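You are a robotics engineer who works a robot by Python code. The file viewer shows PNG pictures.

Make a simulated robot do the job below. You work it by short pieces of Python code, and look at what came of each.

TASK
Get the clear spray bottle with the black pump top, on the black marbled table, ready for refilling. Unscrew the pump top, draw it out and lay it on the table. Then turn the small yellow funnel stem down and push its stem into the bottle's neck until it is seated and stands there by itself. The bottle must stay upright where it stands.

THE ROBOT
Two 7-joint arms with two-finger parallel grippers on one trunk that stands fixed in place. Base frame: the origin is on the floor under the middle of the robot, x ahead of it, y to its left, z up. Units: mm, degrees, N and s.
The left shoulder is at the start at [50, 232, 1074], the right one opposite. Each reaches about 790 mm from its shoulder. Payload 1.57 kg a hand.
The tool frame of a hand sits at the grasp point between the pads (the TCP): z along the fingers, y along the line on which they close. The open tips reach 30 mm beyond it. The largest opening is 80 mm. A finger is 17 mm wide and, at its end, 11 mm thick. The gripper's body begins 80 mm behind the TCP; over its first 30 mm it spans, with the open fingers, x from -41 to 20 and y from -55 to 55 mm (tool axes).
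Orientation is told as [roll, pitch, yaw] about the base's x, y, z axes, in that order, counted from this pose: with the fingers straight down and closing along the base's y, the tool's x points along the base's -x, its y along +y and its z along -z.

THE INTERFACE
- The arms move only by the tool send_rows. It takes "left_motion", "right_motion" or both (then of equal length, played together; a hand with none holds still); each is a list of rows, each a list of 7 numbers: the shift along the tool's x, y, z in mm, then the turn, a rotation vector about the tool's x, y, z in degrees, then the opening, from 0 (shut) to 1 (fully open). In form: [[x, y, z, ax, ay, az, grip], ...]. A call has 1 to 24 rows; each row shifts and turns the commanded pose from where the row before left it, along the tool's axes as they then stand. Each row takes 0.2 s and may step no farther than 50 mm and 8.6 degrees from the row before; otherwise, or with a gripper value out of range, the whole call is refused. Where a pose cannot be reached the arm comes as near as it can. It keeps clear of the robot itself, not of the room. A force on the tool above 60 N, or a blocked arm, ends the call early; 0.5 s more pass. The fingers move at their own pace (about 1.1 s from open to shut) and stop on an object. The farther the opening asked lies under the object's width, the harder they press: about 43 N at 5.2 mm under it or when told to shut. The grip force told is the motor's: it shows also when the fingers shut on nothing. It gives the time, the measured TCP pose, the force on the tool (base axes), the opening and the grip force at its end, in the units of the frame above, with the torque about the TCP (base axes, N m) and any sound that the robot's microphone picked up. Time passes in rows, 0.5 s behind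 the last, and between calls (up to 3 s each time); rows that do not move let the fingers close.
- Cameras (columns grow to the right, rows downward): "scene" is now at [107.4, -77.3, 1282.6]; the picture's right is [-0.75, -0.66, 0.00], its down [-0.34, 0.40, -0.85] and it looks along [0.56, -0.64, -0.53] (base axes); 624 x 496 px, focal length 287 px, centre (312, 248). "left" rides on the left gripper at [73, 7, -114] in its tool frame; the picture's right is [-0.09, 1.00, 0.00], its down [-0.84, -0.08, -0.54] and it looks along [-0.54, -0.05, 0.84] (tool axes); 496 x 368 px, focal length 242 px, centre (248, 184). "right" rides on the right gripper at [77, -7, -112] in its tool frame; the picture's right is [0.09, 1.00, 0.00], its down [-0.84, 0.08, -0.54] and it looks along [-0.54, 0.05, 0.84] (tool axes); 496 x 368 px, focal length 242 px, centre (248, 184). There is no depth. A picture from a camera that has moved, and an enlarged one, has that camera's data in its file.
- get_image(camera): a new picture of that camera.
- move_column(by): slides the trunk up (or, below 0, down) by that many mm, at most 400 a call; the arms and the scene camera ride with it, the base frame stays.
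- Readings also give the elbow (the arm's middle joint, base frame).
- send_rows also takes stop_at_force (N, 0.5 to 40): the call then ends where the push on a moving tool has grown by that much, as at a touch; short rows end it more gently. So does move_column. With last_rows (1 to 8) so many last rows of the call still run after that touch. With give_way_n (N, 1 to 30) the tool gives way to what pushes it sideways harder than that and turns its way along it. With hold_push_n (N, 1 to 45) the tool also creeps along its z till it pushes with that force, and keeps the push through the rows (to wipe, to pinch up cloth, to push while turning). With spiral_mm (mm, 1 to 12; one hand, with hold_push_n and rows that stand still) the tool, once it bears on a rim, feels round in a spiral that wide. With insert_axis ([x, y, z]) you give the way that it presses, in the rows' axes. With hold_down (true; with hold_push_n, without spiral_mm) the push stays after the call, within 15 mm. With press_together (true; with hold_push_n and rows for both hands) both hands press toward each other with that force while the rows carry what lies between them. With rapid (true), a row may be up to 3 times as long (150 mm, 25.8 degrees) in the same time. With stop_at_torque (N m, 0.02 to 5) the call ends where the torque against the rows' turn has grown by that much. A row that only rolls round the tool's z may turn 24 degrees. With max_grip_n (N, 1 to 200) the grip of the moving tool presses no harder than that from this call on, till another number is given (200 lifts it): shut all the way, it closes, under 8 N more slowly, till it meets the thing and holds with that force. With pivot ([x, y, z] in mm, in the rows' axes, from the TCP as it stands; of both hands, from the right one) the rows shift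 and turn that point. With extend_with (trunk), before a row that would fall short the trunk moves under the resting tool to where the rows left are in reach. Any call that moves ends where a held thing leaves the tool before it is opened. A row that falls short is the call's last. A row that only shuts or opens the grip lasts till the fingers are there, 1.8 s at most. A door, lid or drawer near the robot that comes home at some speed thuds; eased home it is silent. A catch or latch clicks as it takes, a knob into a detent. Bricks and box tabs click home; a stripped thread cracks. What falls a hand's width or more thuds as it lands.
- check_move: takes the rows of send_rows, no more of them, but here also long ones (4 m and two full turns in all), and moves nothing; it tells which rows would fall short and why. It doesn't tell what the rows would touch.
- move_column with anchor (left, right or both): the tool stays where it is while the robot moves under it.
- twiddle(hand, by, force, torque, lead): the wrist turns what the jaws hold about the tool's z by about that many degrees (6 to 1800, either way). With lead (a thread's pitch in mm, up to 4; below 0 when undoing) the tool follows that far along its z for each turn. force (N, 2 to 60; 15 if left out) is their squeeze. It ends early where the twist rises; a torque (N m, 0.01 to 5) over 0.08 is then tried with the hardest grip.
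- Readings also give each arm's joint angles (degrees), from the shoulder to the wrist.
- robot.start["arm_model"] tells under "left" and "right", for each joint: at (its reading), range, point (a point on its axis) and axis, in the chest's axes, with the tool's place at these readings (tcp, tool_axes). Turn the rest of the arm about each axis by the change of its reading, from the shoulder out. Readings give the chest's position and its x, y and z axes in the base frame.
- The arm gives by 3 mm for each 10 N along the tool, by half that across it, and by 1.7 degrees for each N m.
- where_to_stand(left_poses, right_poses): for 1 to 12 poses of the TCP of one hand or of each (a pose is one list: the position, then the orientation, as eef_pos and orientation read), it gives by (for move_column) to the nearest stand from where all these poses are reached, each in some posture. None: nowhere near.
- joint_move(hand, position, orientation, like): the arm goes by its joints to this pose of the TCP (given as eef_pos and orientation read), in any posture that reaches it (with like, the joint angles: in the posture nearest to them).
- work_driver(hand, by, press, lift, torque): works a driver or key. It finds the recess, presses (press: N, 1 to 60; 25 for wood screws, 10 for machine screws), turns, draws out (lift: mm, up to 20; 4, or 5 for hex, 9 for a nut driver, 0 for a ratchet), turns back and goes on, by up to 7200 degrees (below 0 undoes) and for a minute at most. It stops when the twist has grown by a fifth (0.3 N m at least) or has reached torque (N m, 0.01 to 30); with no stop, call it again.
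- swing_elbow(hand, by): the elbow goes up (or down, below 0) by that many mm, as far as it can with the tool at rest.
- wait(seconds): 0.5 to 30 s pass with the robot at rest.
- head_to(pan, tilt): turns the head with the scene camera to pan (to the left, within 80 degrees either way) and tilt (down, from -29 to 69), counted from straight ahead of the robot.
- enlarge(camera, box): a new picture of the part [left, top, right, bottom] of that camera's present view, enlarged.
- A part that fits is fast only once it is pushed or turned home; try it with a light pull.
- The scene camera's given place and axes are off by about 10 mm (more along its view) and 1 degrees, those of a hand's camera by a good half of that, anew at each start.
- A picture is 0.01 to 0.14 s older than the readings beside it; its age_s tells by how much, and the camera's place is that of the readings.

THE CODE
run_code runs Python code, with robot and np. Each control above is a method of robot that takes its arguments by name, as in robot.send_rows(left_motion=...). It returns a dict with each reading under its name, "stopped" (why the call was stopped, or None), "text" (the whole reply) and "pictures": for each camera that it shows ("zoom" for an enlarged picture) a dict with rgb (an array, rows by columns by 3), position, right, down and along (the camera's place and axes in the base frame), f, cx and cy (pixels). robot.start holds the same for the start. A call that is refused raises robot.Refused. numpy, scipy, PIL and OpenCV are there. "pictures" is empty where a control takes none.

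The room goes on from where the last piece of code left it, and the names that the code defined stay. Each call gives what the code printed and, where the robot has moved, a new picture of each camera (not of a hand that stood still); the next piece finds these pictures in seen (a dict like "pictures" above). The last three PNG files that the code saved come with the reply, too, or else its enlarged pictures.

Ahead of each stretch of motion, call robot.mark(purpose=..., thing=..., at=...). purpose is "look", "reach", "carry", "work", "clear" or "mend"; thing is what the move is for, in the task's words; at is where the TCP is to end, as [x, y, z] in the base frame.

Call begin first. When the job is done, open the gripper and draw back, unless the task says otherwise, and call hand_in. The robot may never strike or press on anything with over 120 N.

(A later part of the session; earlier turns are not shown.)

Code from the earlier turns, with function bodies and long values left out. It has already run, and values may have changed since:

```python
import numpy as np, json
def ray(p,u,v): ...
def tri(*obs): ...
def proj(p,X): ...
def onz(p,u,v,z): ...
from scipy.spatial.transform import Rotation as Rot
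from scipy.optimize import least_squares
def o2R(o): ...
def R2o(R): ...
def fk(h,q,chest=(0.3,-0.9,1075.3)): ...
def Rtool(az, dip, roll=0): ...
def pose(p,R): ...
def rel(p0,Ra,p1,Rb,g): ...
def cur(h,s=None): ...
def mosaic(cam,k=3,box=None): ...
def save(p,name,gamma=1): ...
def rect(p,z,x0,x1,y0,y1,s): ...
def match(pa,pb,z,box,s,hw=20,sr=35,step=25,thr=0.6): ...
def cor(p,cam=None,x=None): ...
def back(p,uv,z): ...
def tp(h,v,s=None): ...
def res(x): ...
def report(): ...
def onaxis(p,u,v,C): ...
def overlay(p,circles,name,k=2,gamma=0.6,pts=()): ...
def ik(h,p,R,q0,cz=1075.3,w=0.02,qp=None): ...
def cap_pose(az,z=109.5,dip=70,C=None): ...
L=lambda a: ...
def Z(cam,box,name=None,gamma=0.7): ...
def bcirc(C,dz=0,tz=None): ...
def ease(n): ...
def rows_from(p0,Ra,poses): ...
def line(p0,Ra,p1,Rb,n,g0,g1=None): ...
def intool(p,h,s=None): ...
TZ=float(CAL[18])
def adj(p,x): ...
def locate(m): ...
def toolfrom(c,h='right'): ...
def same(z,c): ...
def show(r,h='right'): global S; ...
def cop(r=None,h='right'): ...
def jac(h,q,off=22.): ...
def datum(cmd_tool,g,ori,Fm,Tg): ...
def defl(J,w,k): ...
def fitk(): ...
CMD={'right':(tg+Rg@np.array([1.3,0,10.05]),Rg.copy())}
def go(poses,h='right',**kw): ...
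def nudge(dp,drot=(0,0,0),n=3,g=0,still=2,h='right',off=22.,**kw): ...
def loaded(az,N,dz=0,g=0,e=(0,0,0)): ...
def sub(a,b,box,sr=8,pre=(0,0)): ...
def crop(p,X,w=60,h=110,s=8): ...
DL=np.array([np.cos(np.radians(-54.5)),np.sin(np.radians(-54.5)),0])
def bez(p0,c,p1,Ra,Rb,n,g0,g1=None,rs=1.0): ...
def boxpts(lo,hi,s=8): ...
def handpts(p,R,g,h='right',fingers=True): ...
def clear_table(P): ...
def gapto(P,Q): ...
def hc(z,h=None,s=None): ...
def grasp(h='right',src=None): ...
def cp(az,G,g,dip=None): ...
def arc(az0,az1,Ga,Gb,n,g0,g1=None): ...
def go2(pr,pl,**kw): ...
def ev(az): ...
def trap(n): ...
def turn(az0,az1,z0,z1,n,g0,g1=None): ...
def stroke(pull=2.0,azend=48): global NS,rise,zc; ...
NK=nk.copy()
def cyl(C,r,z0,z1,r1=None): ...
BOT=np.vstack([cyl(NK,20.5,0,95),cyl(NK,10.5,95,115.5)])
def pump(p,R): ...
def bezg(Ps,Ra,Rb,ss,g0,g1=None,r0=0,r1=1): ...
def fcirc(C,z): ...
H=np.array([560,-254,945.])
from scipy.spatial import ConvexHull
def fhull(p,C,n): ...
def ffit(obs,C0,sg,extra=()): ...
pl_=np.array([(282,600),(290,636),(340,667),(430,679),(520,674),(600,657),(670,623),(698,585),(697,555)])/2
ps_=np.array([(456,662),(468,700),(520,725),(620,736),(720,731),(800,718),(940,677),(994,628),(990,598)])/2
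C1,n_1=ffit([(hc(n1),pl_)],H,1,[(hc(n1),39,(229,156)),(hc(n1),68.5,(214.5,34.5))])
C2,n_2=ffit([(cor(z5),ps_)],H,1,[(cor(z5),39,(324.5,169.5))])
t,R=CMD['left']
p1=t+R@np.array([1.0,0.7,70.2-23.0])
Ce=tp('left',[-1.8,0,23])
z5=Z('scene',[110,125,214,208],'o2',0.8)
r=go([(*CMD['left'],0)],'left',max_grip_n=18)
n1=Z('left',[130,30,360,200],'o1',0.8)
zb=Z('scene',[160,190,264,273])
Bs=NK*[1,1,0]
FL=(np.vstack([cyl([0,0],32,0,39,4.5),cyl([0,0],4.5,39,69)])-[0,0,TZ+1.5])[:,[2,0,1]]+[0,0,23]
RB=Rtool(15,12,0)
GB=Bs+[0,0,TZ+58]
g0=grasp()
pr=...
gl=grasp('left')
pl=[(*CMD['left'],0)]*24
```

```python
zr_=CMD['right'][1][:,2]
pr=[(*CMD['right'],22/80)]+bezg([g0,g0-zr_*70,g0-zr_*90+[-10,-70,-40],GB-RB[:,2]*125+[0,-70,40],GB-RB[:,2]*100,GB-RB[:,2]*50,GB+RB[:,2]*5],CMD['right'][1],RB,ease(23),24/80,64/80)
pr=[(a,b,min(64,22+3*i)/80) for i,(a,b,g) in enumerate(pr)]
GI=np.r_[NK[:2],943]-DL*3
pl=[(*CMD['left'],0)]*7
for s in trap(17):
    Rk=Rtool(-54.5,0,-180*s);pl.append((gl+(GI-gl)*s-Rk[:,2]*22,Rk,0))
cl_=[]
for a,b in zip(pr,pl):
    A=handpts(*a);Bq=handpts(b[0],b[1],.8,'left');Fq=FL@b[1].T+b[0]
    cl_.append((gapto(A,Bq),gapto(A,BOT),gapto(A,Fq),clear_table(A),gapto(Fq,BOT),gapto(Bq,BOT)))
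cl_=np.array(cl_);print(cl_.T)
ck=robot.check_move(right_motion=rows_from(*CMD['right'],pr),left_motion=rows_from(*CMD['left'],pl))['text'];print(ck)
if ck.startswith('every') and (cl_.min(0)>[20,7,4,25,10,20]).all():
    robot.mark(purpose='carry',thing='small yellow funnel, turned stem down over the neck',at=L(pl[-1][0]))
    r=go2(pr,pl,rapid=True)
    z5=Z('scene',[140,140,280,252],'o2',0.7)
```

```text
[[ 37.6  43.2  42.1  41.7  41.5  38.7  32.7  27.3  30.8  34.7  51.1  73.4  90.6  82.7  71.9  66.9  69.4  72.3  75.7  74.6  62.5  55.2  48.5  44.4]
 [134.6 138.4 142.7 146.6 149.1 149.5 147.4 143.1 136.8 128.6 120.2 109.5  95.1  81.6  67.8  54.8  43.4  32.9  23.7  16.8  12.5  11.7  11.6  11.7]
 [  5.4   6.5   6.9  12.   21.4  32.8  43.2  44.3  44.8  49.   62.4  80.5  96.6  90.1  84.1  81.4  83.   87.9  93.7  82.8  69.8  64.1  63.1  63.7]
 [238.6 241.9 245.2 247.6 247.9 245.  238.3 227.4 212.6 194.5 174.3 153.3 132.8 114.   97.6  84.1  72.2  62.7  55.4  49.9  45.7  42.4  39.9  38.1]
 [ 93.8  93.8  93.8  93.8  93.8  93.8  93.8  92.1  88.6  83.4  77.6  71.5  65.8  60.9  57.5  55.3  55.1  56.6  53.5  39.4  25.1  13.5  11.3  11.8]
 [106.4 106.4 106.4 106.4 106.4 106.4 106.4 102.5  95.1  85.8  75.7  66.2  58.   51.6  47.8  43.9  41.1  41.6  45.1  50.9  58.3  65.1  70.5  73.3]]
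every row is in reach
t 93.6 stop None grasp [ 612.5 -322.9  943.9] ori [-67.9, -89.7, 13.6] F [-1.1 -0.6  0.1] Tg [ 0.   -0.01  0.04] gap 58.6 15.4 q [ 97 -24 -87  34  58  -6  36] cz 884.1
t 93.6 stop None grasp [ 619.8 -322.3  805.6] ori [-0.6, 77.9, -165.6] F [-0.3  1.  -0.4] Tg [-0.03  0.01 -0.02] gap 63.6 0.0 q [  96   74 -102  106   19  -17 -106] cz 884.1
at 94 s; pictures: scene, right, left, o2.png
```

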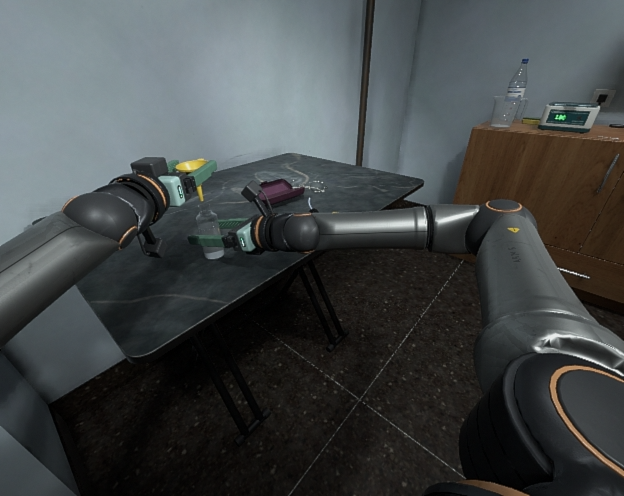

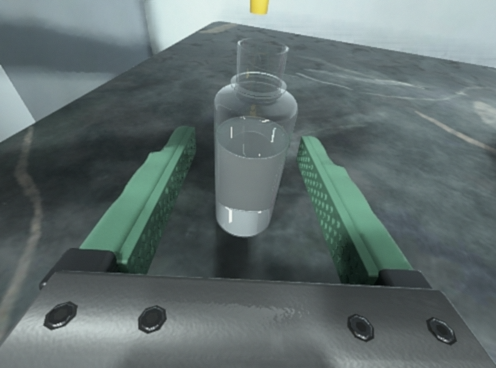

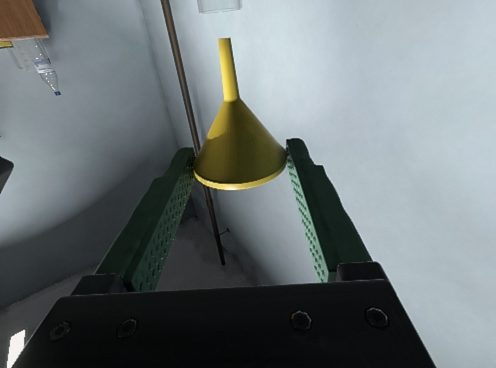

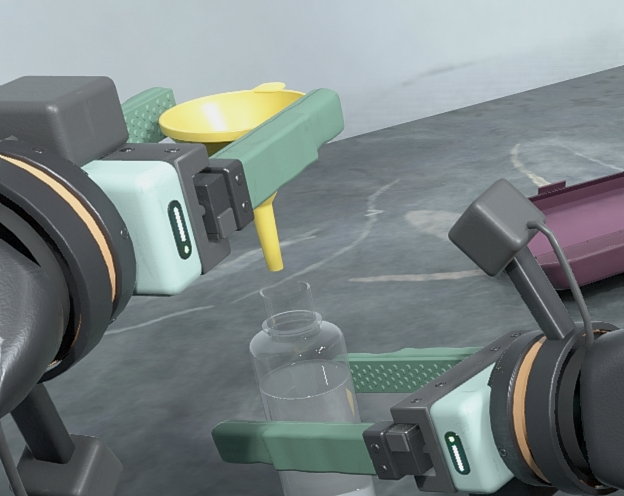

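```python
ML=mosaic('left',4,[160,0,320,210]);Ce=tp('left',[-1.8,0,23]);dn=cur('left')[1][:,0]
overlay(hc(ML),[(Ce,31.7,dn),(Ce+dn*3.3,31.7,dn),(Ce+dn*39,4.6,dn),(Ce+dn*68.5,3.4,dn),(NK,10.5)],'o1',k=1,gamma=0.5)
z4=Z('right',[190,0,330,104],'o2',0.9);z5=Z('scene',[150,150,254,233],'o3',0.8)
```

```text
at 94 s; pictures: o1.png, o2.png, o3.png
```

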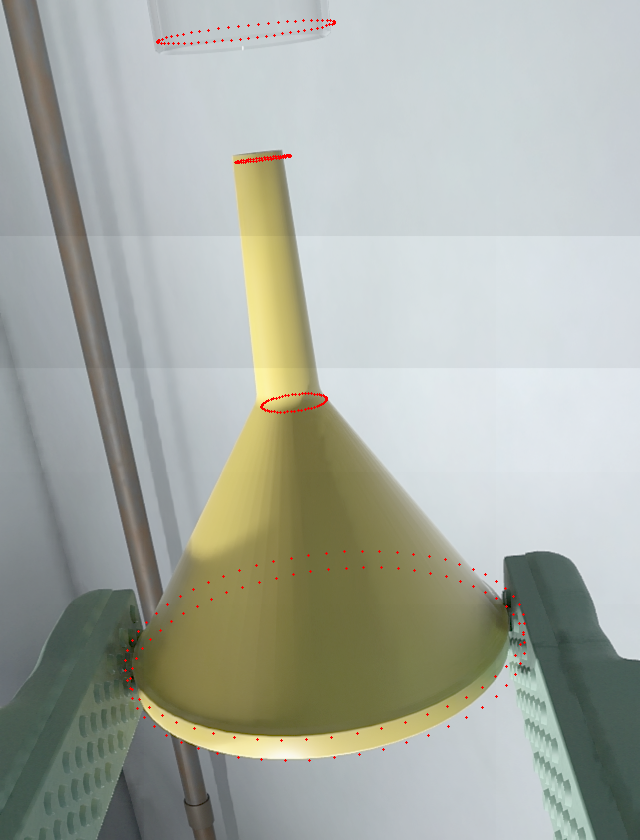

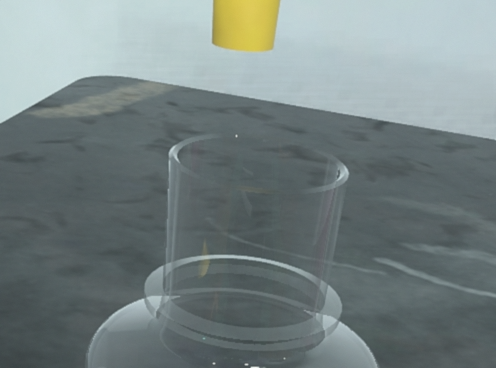

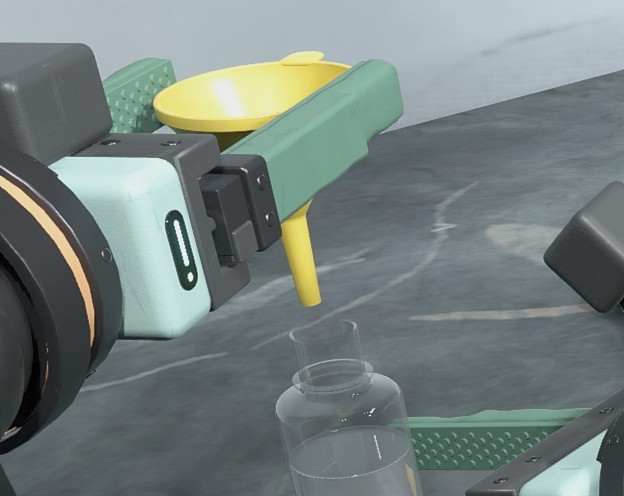

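```python
cr,cl,cs=hc(z4),hc(ML),cor(z5)
a,e1=tri((cr,244,44),(cl,258,153));b,e2=tri((cr,258,163),(cl,243,42));print(a,e1,b,e2,b-a)
a3,e1=tri((cr,244,44),(cl,258,153),(cs,310.5,303));b3,e2=tri((cr,258,163),(cl,243,42),(cs,323.5,329));print(a3,e1,b3,e2,b3-a3)
j,e=tri((cl,290,401),(cs,295,222));print('junction',j,e,'rim by tool',tp('left',[0,0,23]))
t,R=cur('right');print('bottle in right tool',R.T@(np.r_[b[:2],t[2]-4]-t))
zz=Z('right',[130,30,390,245]);overlay(hc(zz),[(np.r_[b[:2],TZ+3],20.3),(np.r_[b[:2],TZ+58],20.3),(np.r_[b[:2],TZ+88],20.3),(b,10.5)],'o1',pts=[tp('right',[0,0,17])])
```

```text
[ 612.  -323.5  876.4] [0.0, 0.0] [ 613.4 -326.1  865. ] [0.1, 0.1] [  1.4  -2.6 -11.4]
[ 611.7 -322.8  875.7] [1.0, 0.7, 1.5] [ 613.3 -325.8  864.7] [0.5, 0.5, 0.9] [  1.6  -3.  -11. ]
junction [ 608.8 -320.3  903.7] [1.9, 1.9] rim by tool [ 613.12 -323.68  943.85]
bottle in right tool [-0.89  1.99 14.89]
at 94 s; pictures: o1.png
```

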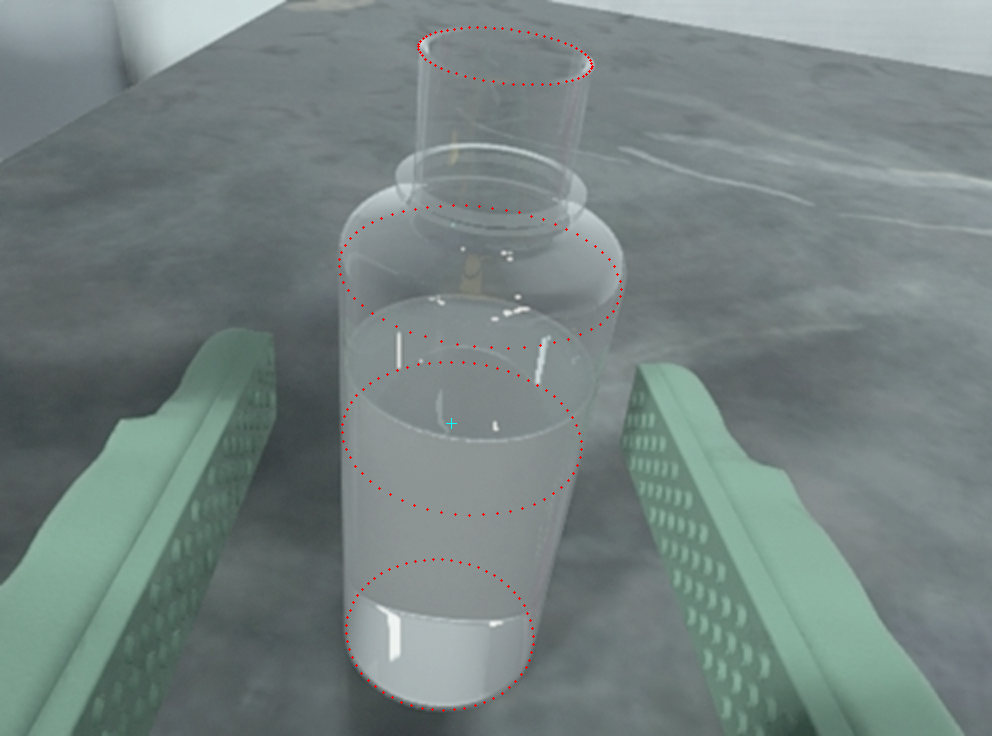

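```python
CMD['left']=cur('left');CMD['right']=cur('right')
t,R=CMD['right'];tr=t+R[:,1]*1.9
tl,Rl=CMD['left'];n=9
pr=[(tr,R,g/80) for g in(56,49,44)]+[(tr,R,0)]*(n-3)
pl=[(tl+np.array([0.9,-2.4,0])*min(1,s*2)+[0,0,-39*s],Rl,0) for s in ease(n)]
ck=robot.check_move(right_motion=rows_from(*CMD['right'],pr),left_motion=rows_from(*CMD['left'],pl))['text'];print(ck)
robot.mark(purpose='work',thing="push the funnel's stem into the bottle's neck",at=L(tl+[0.9,-2.4,-47]))
r=go2(pr,pl)
ML=mosaic('left',4,[160,0,320,210]);save(ML,'o1',0.8)
z4=Z('right',[180,0,340,119],'o2',0.9);z5=Z('scene',[150,160,254,243],'o3',0.8)
```

```text
every row is in reach
t 96.0 stop None grasp [ 611.5 -326.3  903.6] ori [-67.8, -89.7, 13.5] F [ 0.   0.1 -0.2] Tg [ 0.02  0.01 -0.03] gap 58.6 15.7 q [ 93 -24 -90  35  24  -5  69] cz 882.7
t 96.0 stop None grasp [ 621.1 -325.3  806.9] ori [-0.6, 78.0, -165.5] F [ 0.4 -0.5  2.1] Tg [0.02 0.08 0.  ] gap 39.6 20.6 q [  97   74 -103  105   20  -16 -107] cz 882.7
at 96 s; pictures: scene, right, left, o1.png, o2.png, o3.png
```

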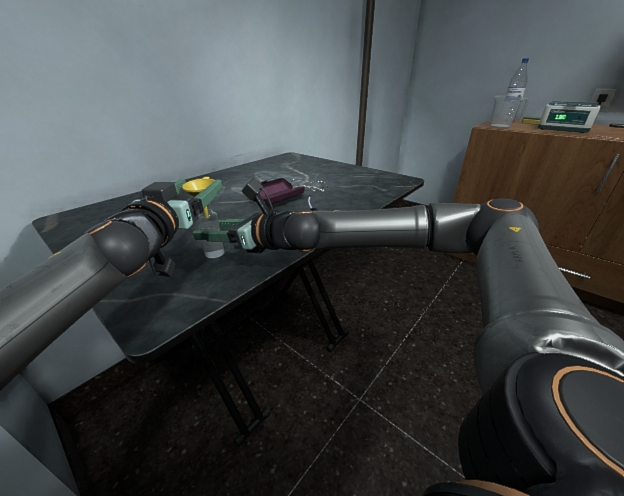

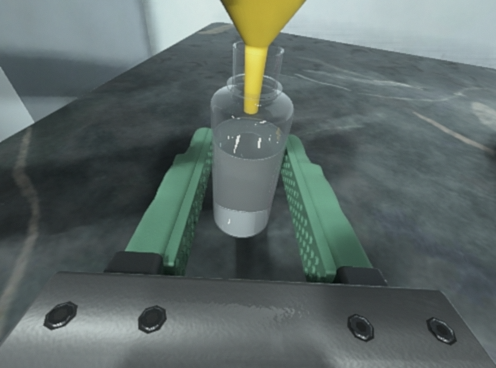

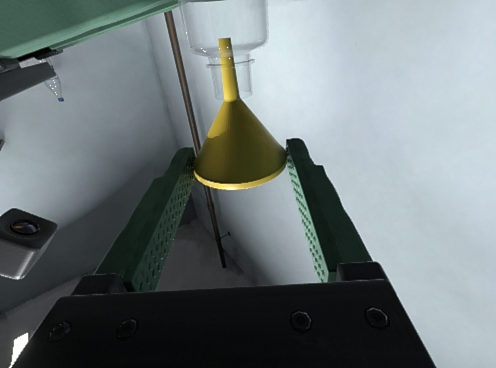

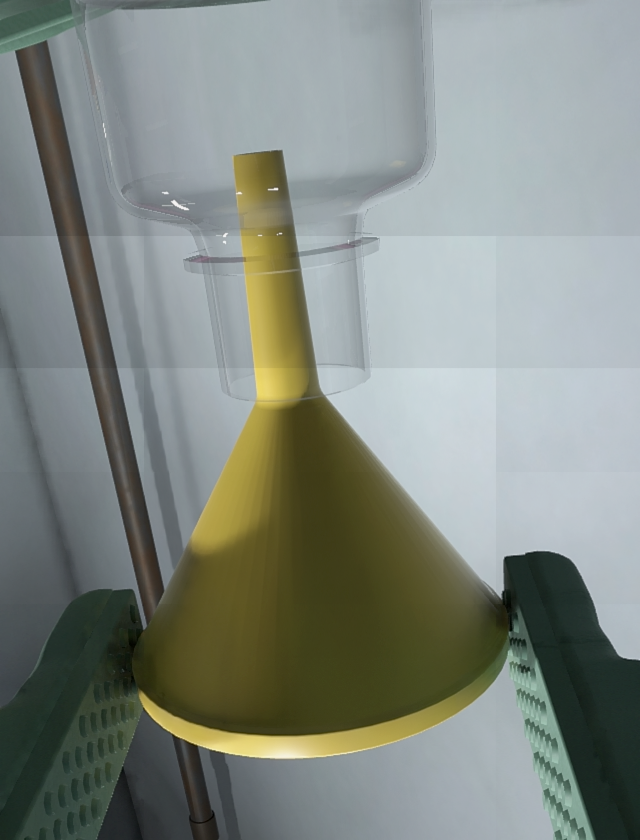

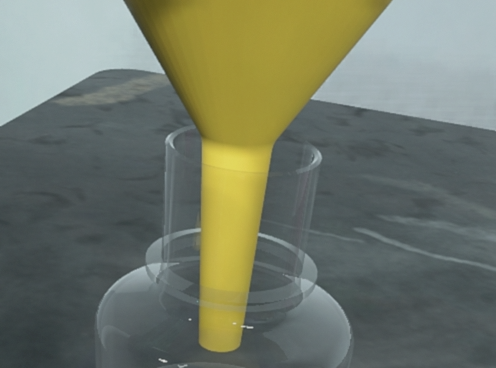

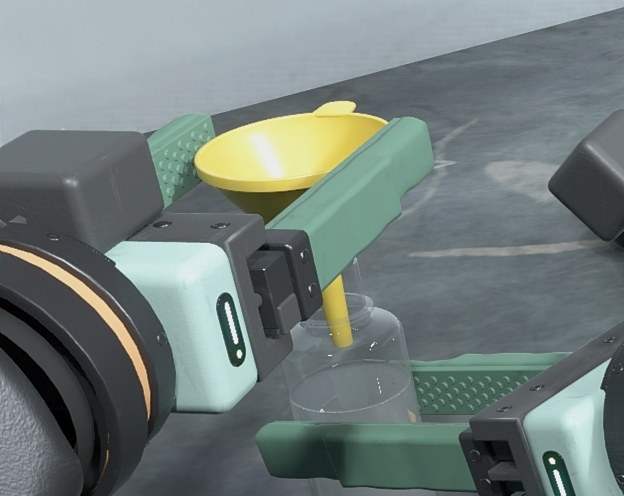

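```python
CMD['left']=cur('left');tl,Rl=CMD['left']
ps=[(tl+[1.6,-0.4,-d],Rl,0) for d in(2,4,5.5,7,8,9,10,11,12,13,14)]
r=go(ps,'left',stop_at_force=5);show(r)
ML=mosaic('left',4,[160,0,320,210]);save(ML,'o1',0.8)
z4=Z('right',[180,0,340,119],'o2',0.9);z5=Z('scene',[150,160,254,243],'o3',0.8)
```

```text
t 96.4 stop None grasp [ 611.6 -326.2  903.5] ori [-66.9, -89.7, 12.6] F [0.3 1.1 0.4] Tg [-0.01 -0.01 -0.03] gap 58.6 15.9 q [ 93 -24 -90  35  24  -5  69] cz 882.7
{'left hand out of reach, approached as far as the arm can': 'row 1 (row 1: joint 2 at its end (1 is at the shoulder); short by 4.0 mm and 0.0 degrees)'}
t 96.4 stop None grasp [ 621.1 -325.3  806.9] ori [-0.6, 78.0, -165.6] F [0.4 0.1 2. ] Tg [0.01 0.07 0.  ] gap 39.6 19.7 q [  97   74 -103  105   20  -16 -107] cz 882.7
{'left hand out of reach, approached as far as the arm can': 'row 1 (row 1: joint 2 at its end (1 is at the shoulder); short by 4.0 mm and 0.0 degrees)'}
at 96 s; pictures: scene, o1.png, o2.png, o3.png
```

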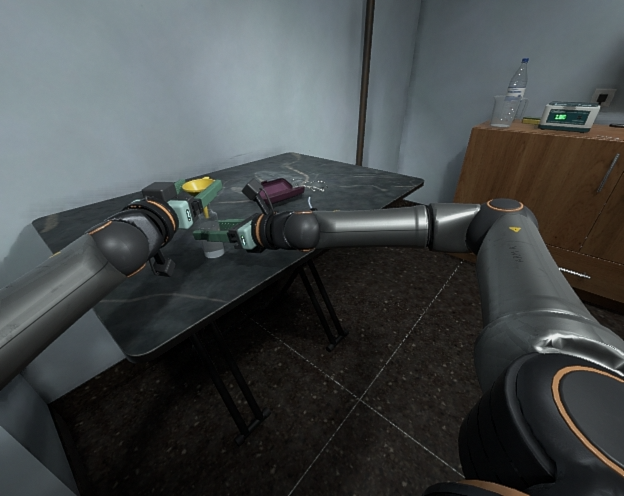

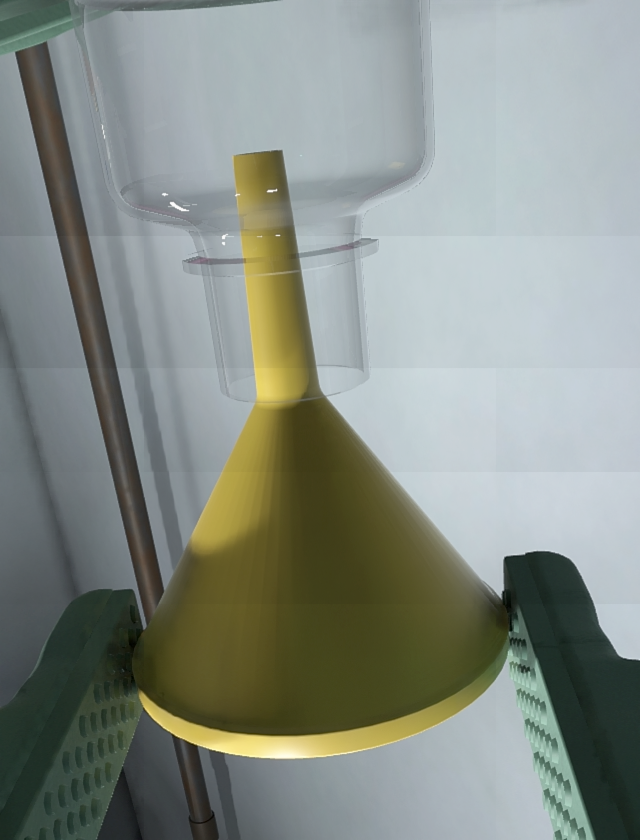

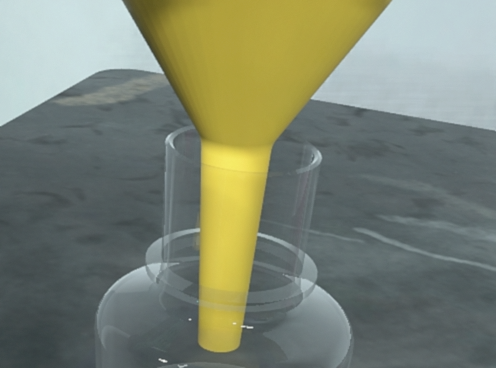

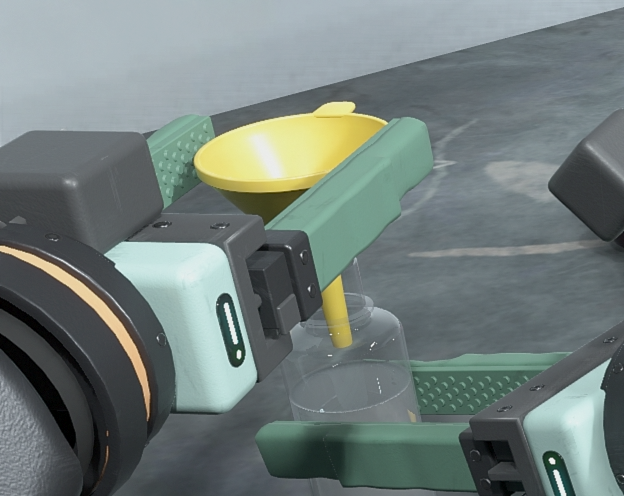

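```python
CMD['left']=cur('left');CMD['right']=cur('right');tl,Rl=CMD['left'];t,R=CMD['right']
for bk in(0,0.5,1,1.5,2):
    ps=[(tl-DL*bk+[0,0,-d],Rl,0) for d in(2,4,5.5,7,8,9,10,11,12,13,14)]
    ck=robot.check_move(left_motion=rows_from(tl,Rl,ps))['text'];print(bk,ck[:150])
    if ck.startswith('every'):break
bk+=0.5
r=go2([(t+(np.array([-1.6,0.4,0.5])-DL*bk)*s,R,0) for s in(0.5,1)],[(tl-DL*bk+[0,0,-d],Rl,0) for d in(2,4)])
ML=mosaic('left',4,[160,0,320,210]);save(ML,'o1',0.8)
z4=Z('right',[180,0,340,119],'o2',0.9)
```

```text
0 every row is in reach
t 97.1 stop None grasp [ 611.  -323.5  901.3] ori [-81.2, -89.7, 26.7] F [ 0.  -0.8  1.5] Tg [-0.02 -0.01  0.01] gap 58.6 15.4 q [ 92 -23 -88  36  22  -5  68] cz 882.6
t 97.1 stop None grasp [ 618.5 -324.1  806.4] ori [0.0, 77.9, -165.1] F [ 0.7  0.5 -0.5] Tg [-0.02 -0.05  0.  ] gap 39.6 20.5 q [  97   75 -103  106   20  -17 -108] cz 882.6
at 97 s; pictures: scene, left, o1.png, o2.png
```

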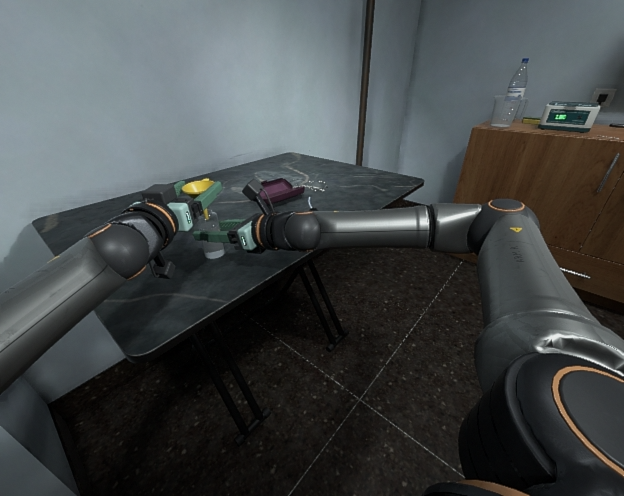

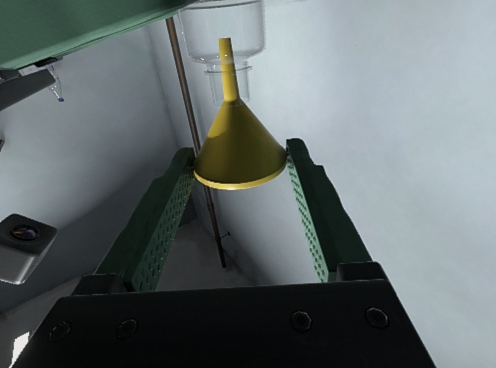

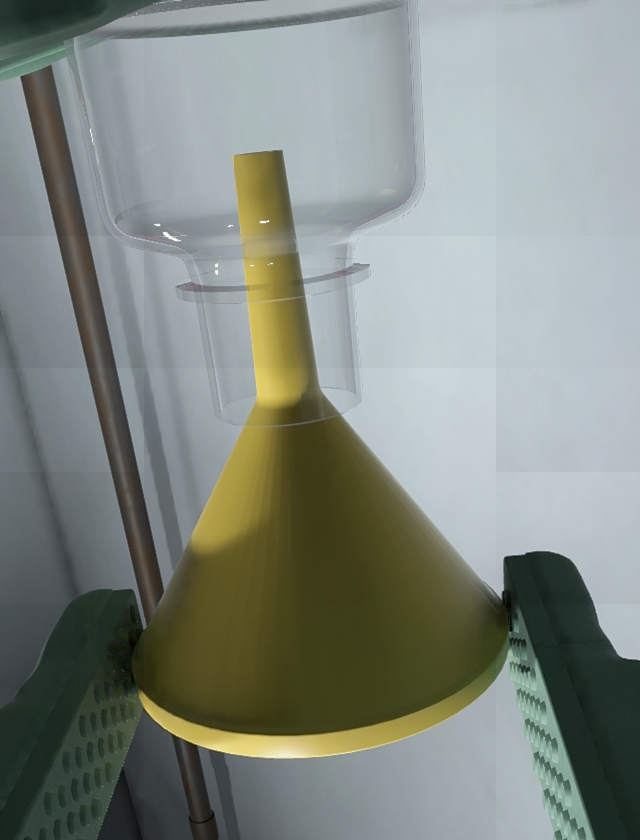

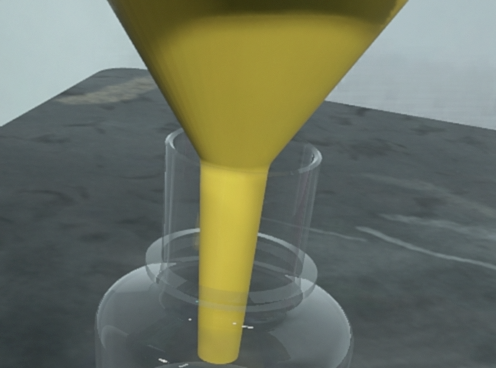

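```python
CMD['left']=cur('left');tl,Rl=CMD['left']
for dy in(-0.8,-0.4,0):
    ps=[(tl+[0,dy,-d],Rl,0) for d in(1.5,3,4,5,6,7,8,9,10,11,12)]
    ck=robot.check_move(left_motion=rows_from(tl,Rl,ps))['text'];print(dy,ck[:150])
    if ck.startswith('every'):break
r=go(ps,'left',stop_at_force=6);show(r)
ML=mosaic('left',4,[160,0,320,210]);save(ML,'o1',0.8)
z4=Z('right',[170,0,350,134],'o2',0.9);z5=Z('scene',[150,160,254,243],'o3',0.8)
```

```text
-0.8 every row is in reach
t 98.4 stop stopped in row 4 (left hand): the force on the tool changed by as much as was asked; the commanded pose now lies on the row's line, as far along as the tool got grasp [ 612.3 -324.3  899. ] ori [-125.6, -89.7, 71.3] F [0.  0.9 0.2] Tg [ 0.03 -0.02 -0.  ] gap 58.6 15.8 q [ 91 -23 -88  36  22  -5  68] cz 882.6
{'stopped in row 4 (left hand)': "the force on the tool changed by as much as was asked; the commanded pose now lies on the row's line, as far along as the tool got"}
t 98.4 stop stopped in row 4 (left hand): the force on the tool changed by as much as was asked; the commanded pose now lies on the row's line, as far along as the tool got grasp [ 618.5 -324.3  806.4] ori [-0.6, 78.0, -165.7] F [1.  1.  0.4] Tg [ 0.04  0.03 -0.01] gap 39.6 19.6 q [  97   75 -103  106   20  -16 -108] cz 882.6
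{'stopped in row 4 (left hand)': "the force on the tool changed by as much as was asked; the commanded pose now lies on the row's line, as far along as the tool got"}
at 98 s; pictures: scene, left, o1.png, o2.png, o3.png
```

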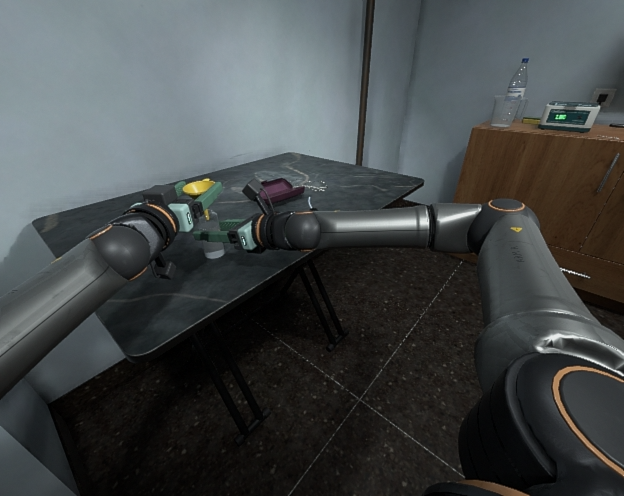

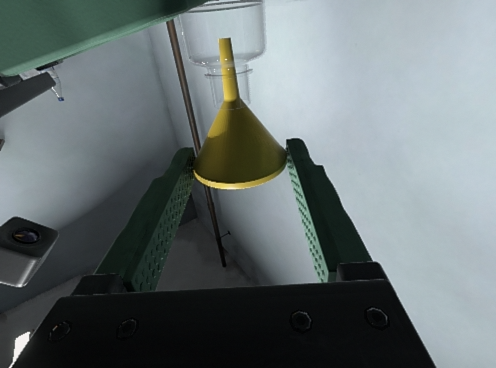

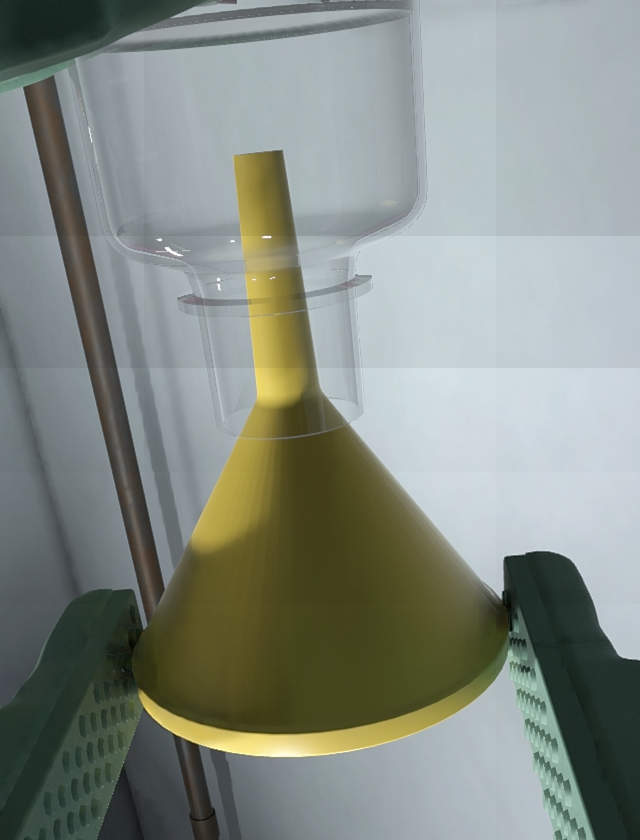

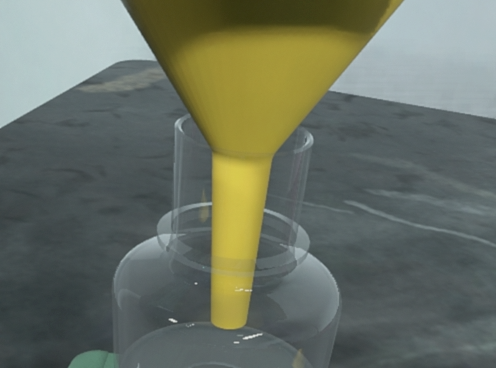

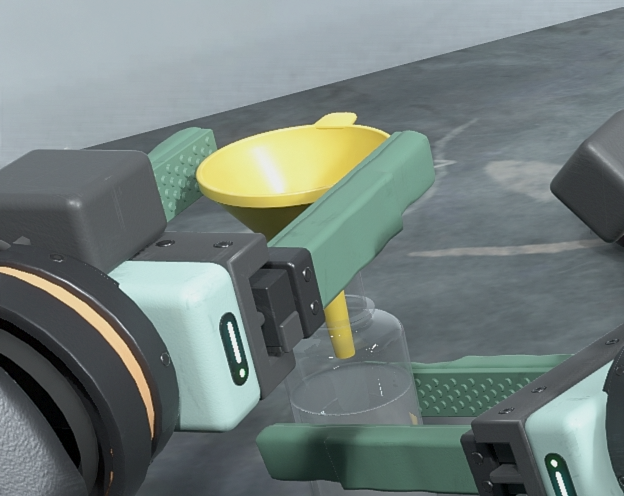

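```python
CMD['left']=cur('left');zprev=z4;mprev=ML
r=nudge([0,0,-7],n=5,h='left');show(r)
ML=mosaic('left',4,[160,0,320,210]);save(np.hstack([mprev['rgb'],ML['rgb']]),'o1',0.8)
z4=Z('right',[170,0,350,134]);save(np.hstack([zprev['rgb'],z4['rgb']]),'o2',0.9)
```

```text
t 99.9 stop None grasp [ 612.  -324.4  898.8] ori [-173.2, -89.0, 118.6] F [-0.08  1.58 12.49] Tg [ 0.05 -0.03 -0.03] gap 58.6 15.2 q [ 90 -24 -85  35  20  -5  66] cz 882.7
t 99.9 stop None grasp [ 618.5 -324.2  806.3] ori [-0.9, 77.8, -165.9] F [ 1.46 -0.71  0.62] Tg [ 0.09  0.03 -0.01] gap 39.6 20.2 q [  97   75 -103  106   20  -16 -107] cz 882.7
at 100 s; pictures: scene, left, o1.png, o2.png
```

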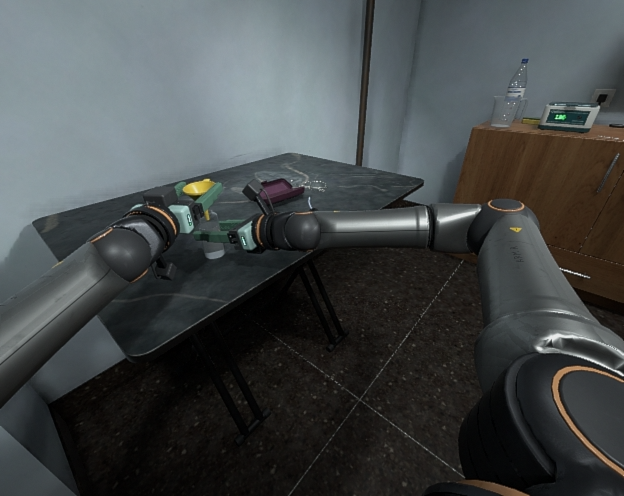

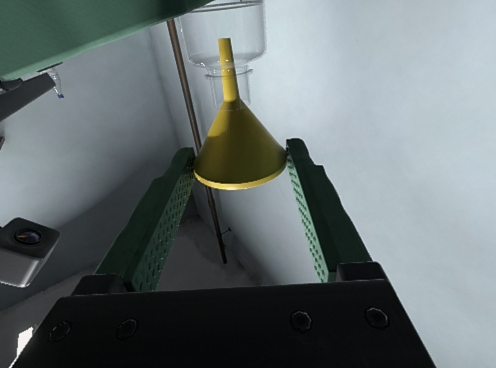

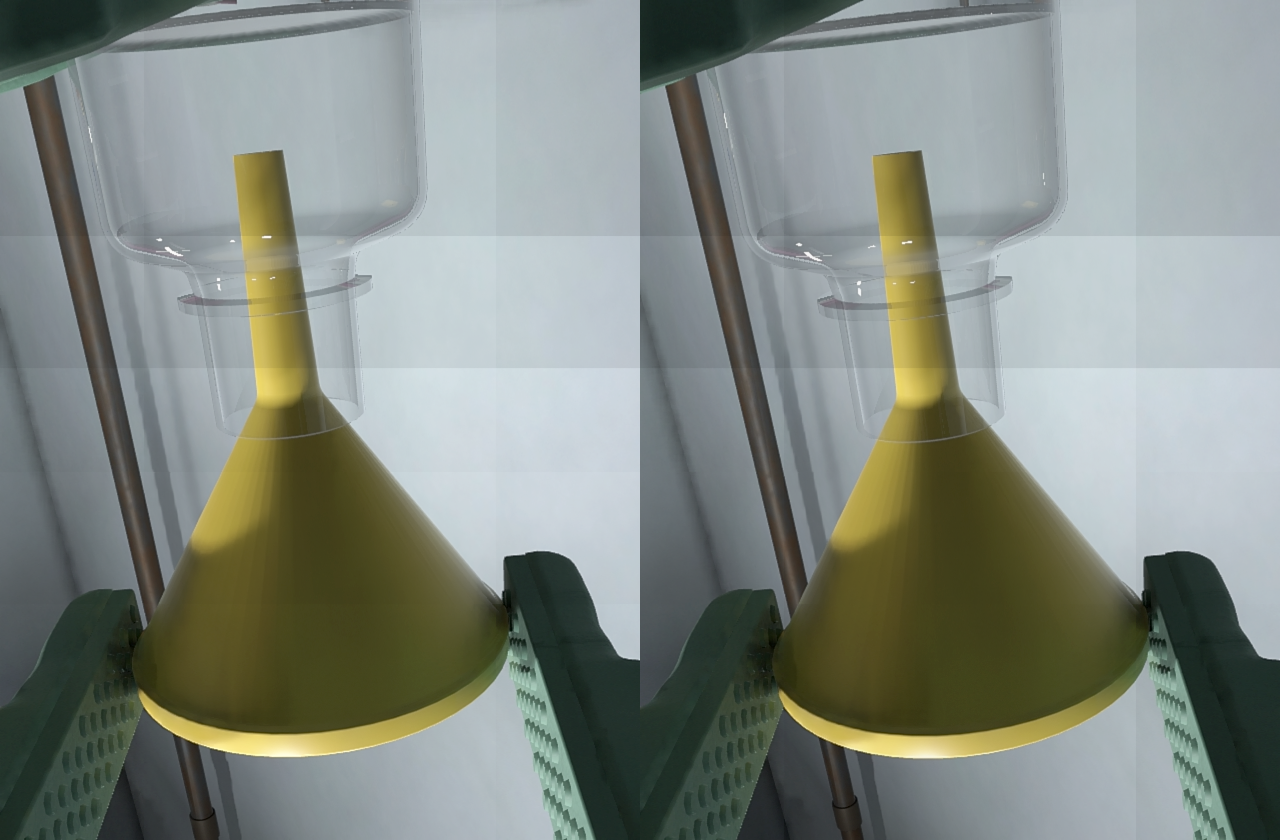

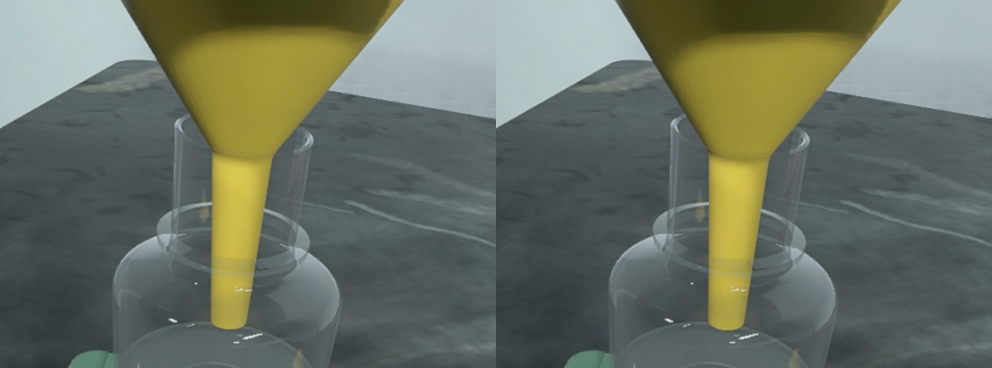

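```python
print([l for l in r['text'].split('\n') if not l.startswith(('left_','right_','chest','head','trunk'))])
zprev=z4
r=nudge([0,0,-4],[0.6,0.4,0],n=3,h='left');show(r)
print([l for l in r['text'].split('\n') if not l.startswith(('left_','right_','chest','head','trunk'))])
z4=Z('right',[170,0,350,134]);save(np.hstack([zprev['rgb'],z4['rgb']]),'o2',0.9)
```

```text
['t: 99.9', "left joints allow a turn about the tool's z of: [310.0, -130.0]"]
t 101.0 stop None grasp [ 610.1 -324.7  895.7] ori [-156.8, -89.5, 102.2] F [ 0.63  0.03 13.2 ] Tg [ 0.02  0.02 -0.02] gap 58.4 15.1 q [ 90 -23 -86  36  20  -5  67] cz 882.7
t 101.0 stop None grasp [ 618.4 -324.1  806.3] ori [-0.6, 77.9, -165.5] F [ 0.79 -0.1  -0.59] Tg [0.04 0.01 0.04] gap 39.6 20.6 q [  97   75 -103  106   20  -16 -107] cz 882.7
['t: 101.0', "left joints allow a turn about the tool's z of: [310.0, -130.0]"]
at 101 s; pictures: scene, left, o2.png
```

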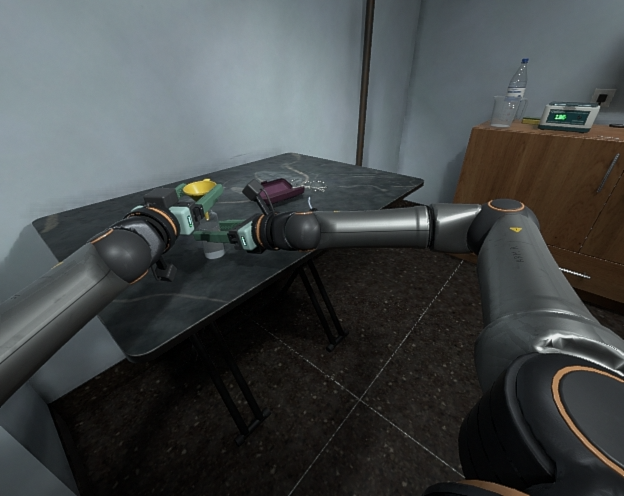

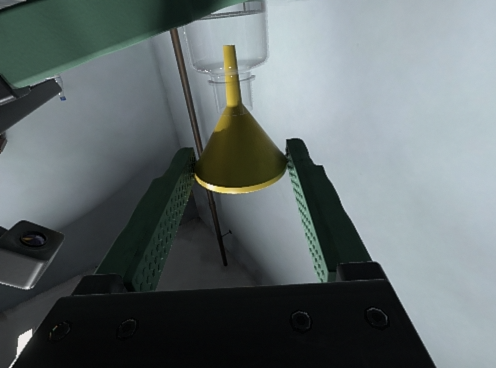

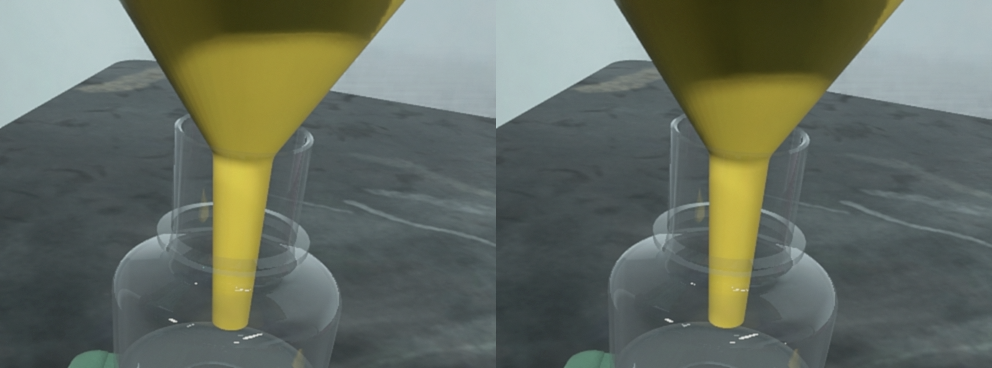

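```python
zprev=z4;print(grasp('left'))
t1,R1=cur('left')
r=go(line(*CMD['left'],t1+[0,0,2.5],R1,5,0)+[(t1+[0,0,2.5],R1,0)]*2,'left');show(r)
z4=Z('right',[170,0,350,134]);save(np.hstack([zprev['rgb'],z4['rgb']]),'o2',0.9)
```

```text
[ 612.34 -324.27  887.97]
t 102.5 stop None grasp [ 609.7 -324.3  897.8] ori [-101.3, -89.9, 46.7] F [-0.36 -0.14 -0.16] Tg [-0.    0.02  0.02] gap 58.4 14.6 q [ 91 -23 -87  37  22  -6  67] cz 882.6
t 102.5 stop None grasp [ 618.7 -324.4  806.4] ori [-0.6, 77.9, -165.6] F [-0.45 -0.1  -0.66] Tg [0.   0.   0.02] gap 39.6 19.8 q [  97   75 -103  106   20  -16 -108] cz 882.6
at 103 s; pictures: scene, left, o2.png
```

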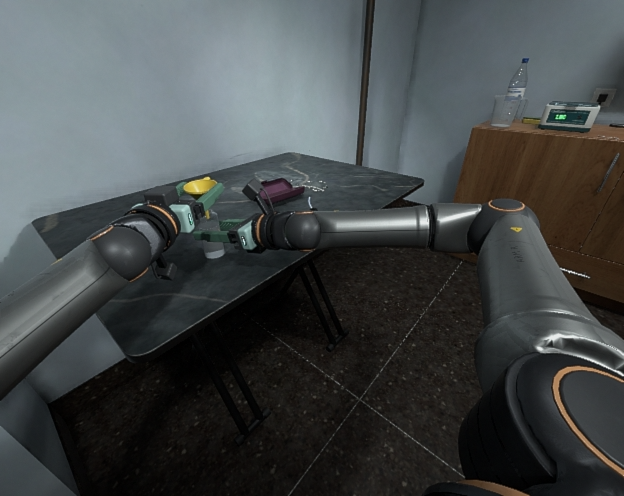

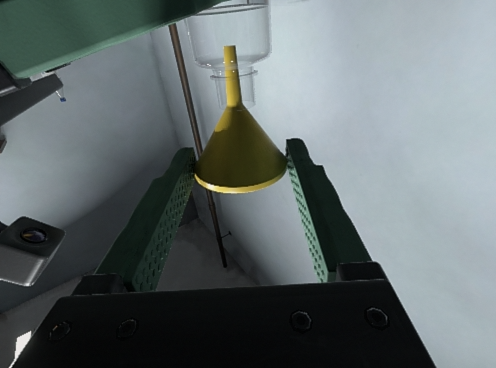

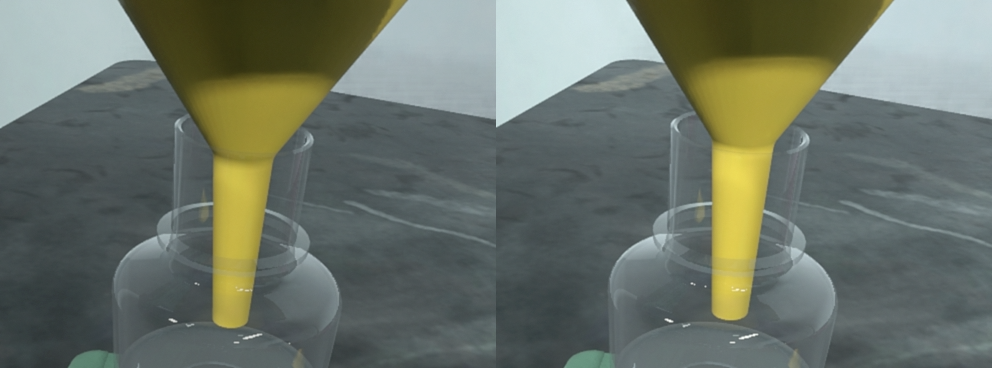

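```python
def yellow(p):
    g=np.asarray(p['rgb']).astype(float);return (np.minimum(g[...,0],g[...,1])>1.45*g[...,2]+4)&(g[...,0]>0.85*g[...,1])
def axisplane(p,c,ylo,yhi):
    # plane through the camera that holds the funnel's axis, from pairs of outline tangents
    m=yellow(p);ns=[]
    for side in(0,1):
        pts=[(np.where(m[y])[0][[0,-1]][side]+side,y+.5) for y in range(ylo,yhi) if m[y].any()]
        D=np.array([ray(c,u,v)[1] for u,v in pts]);n=np.linalg.svd(D)[2][2];ns.append(n*np.sign(n@c['right']))
    n=ns[0]+ns[1];return n/np.linalg.norm(n)
ML=mosaic('left',4,[160,0,320,210]);save(ML,'o1',0.8)
z4=Z('right',[170,0,350,134],'o2',0.9)
nl=axisplane(ML,hc(ML),460,600);nr=axisplane(z4,hc(z4),3,115)
ax=np.cross(nl,nr);ax/=ax[2];print('cone axis',ax*57.3)
nl2=axisplane(ML,hc(ML),195,410);nr2=axisplane(z4,hc(z4),160,305)
ax2=np.cross(nl2,nr2);ax2/=ax2[2];print('stem axis',ax2*57.3, cur('left')[1][:,0]*-57.3)
```

```text
cone axis [-3.62  0.6  57.3 ]
stem axis [-2.12  1.29 57.3 ] [ 0.07  0.07 57.3 ]
at 103 s; pictures: o1.png, o2.png
```

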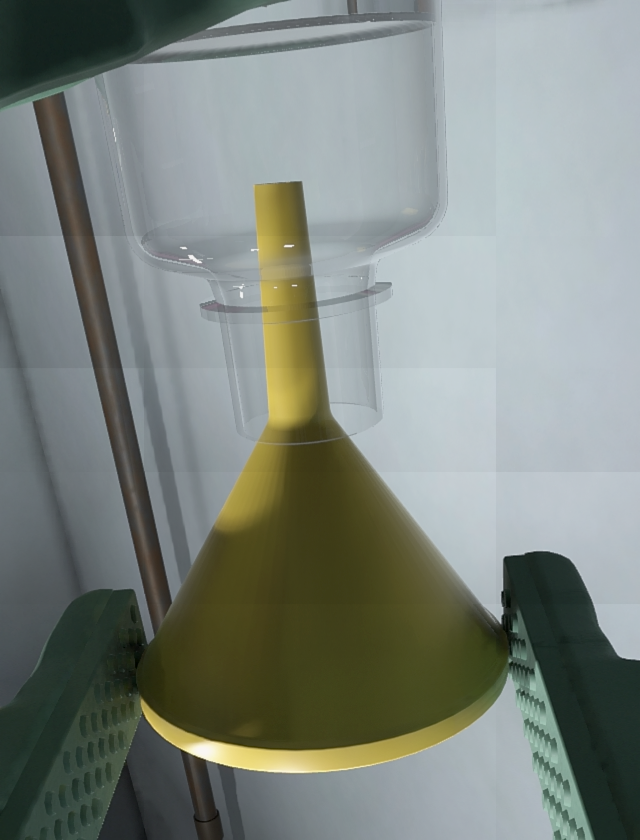

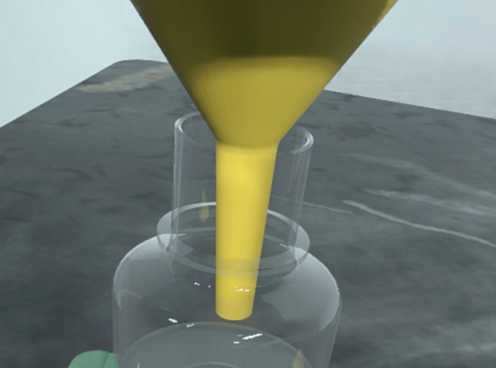

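```python
CMD['left']=cur('left');tl,Rl=CMD['left'];g=grasp('left')
Rn=Rot.from_rotvec([1.0,2.7,0],degrees=True).as_matrix()@Rl;gn=g+[2.6,0.3,0]
top=gn+[0,0,35]-DL*1.5-Rn[:,2]*22;low=gn+[0,0,4]-Rn[:,2]*22
ps=line(tl,Rl,top,Rn,6,0)+line(top,Rn,low,Rn,7,0)+[(low,Rn,0)]*2
ck=robot.check_move(left_motion=rows_from(tl,Rl,ps))['text'];print(ck)
def look2():
    global ML,z4
    ML=mosaic('left',4,[160,0,320,210]);z4=Z('right',[170,0,350,134])
    save(np.hstack([ML['rgb'][140:508,70:566],z4['rgb']]),'o1',0.85)
if ck.startswith('every'):
    robot.mark(purpose='work',thing="push the funnel's stem into the bottle's neck",at=L(low-[0,0,6]))
    r=go(ps,'left');look2()
```

```text
every row is in reach
t 105.8 stop None grasp [ 611.5 -324.3  903.4] ori [-39.5, -87.2, -14.9] F [-0.03 -0.27  0.1 ] Tg [ 0.02 -0.02  0.02] gap 58.4 15.1 q [ 94 -24 -90  35  49  -6  46] cz 882.7
at 106 s; pictures: scene, left, o1.png
```

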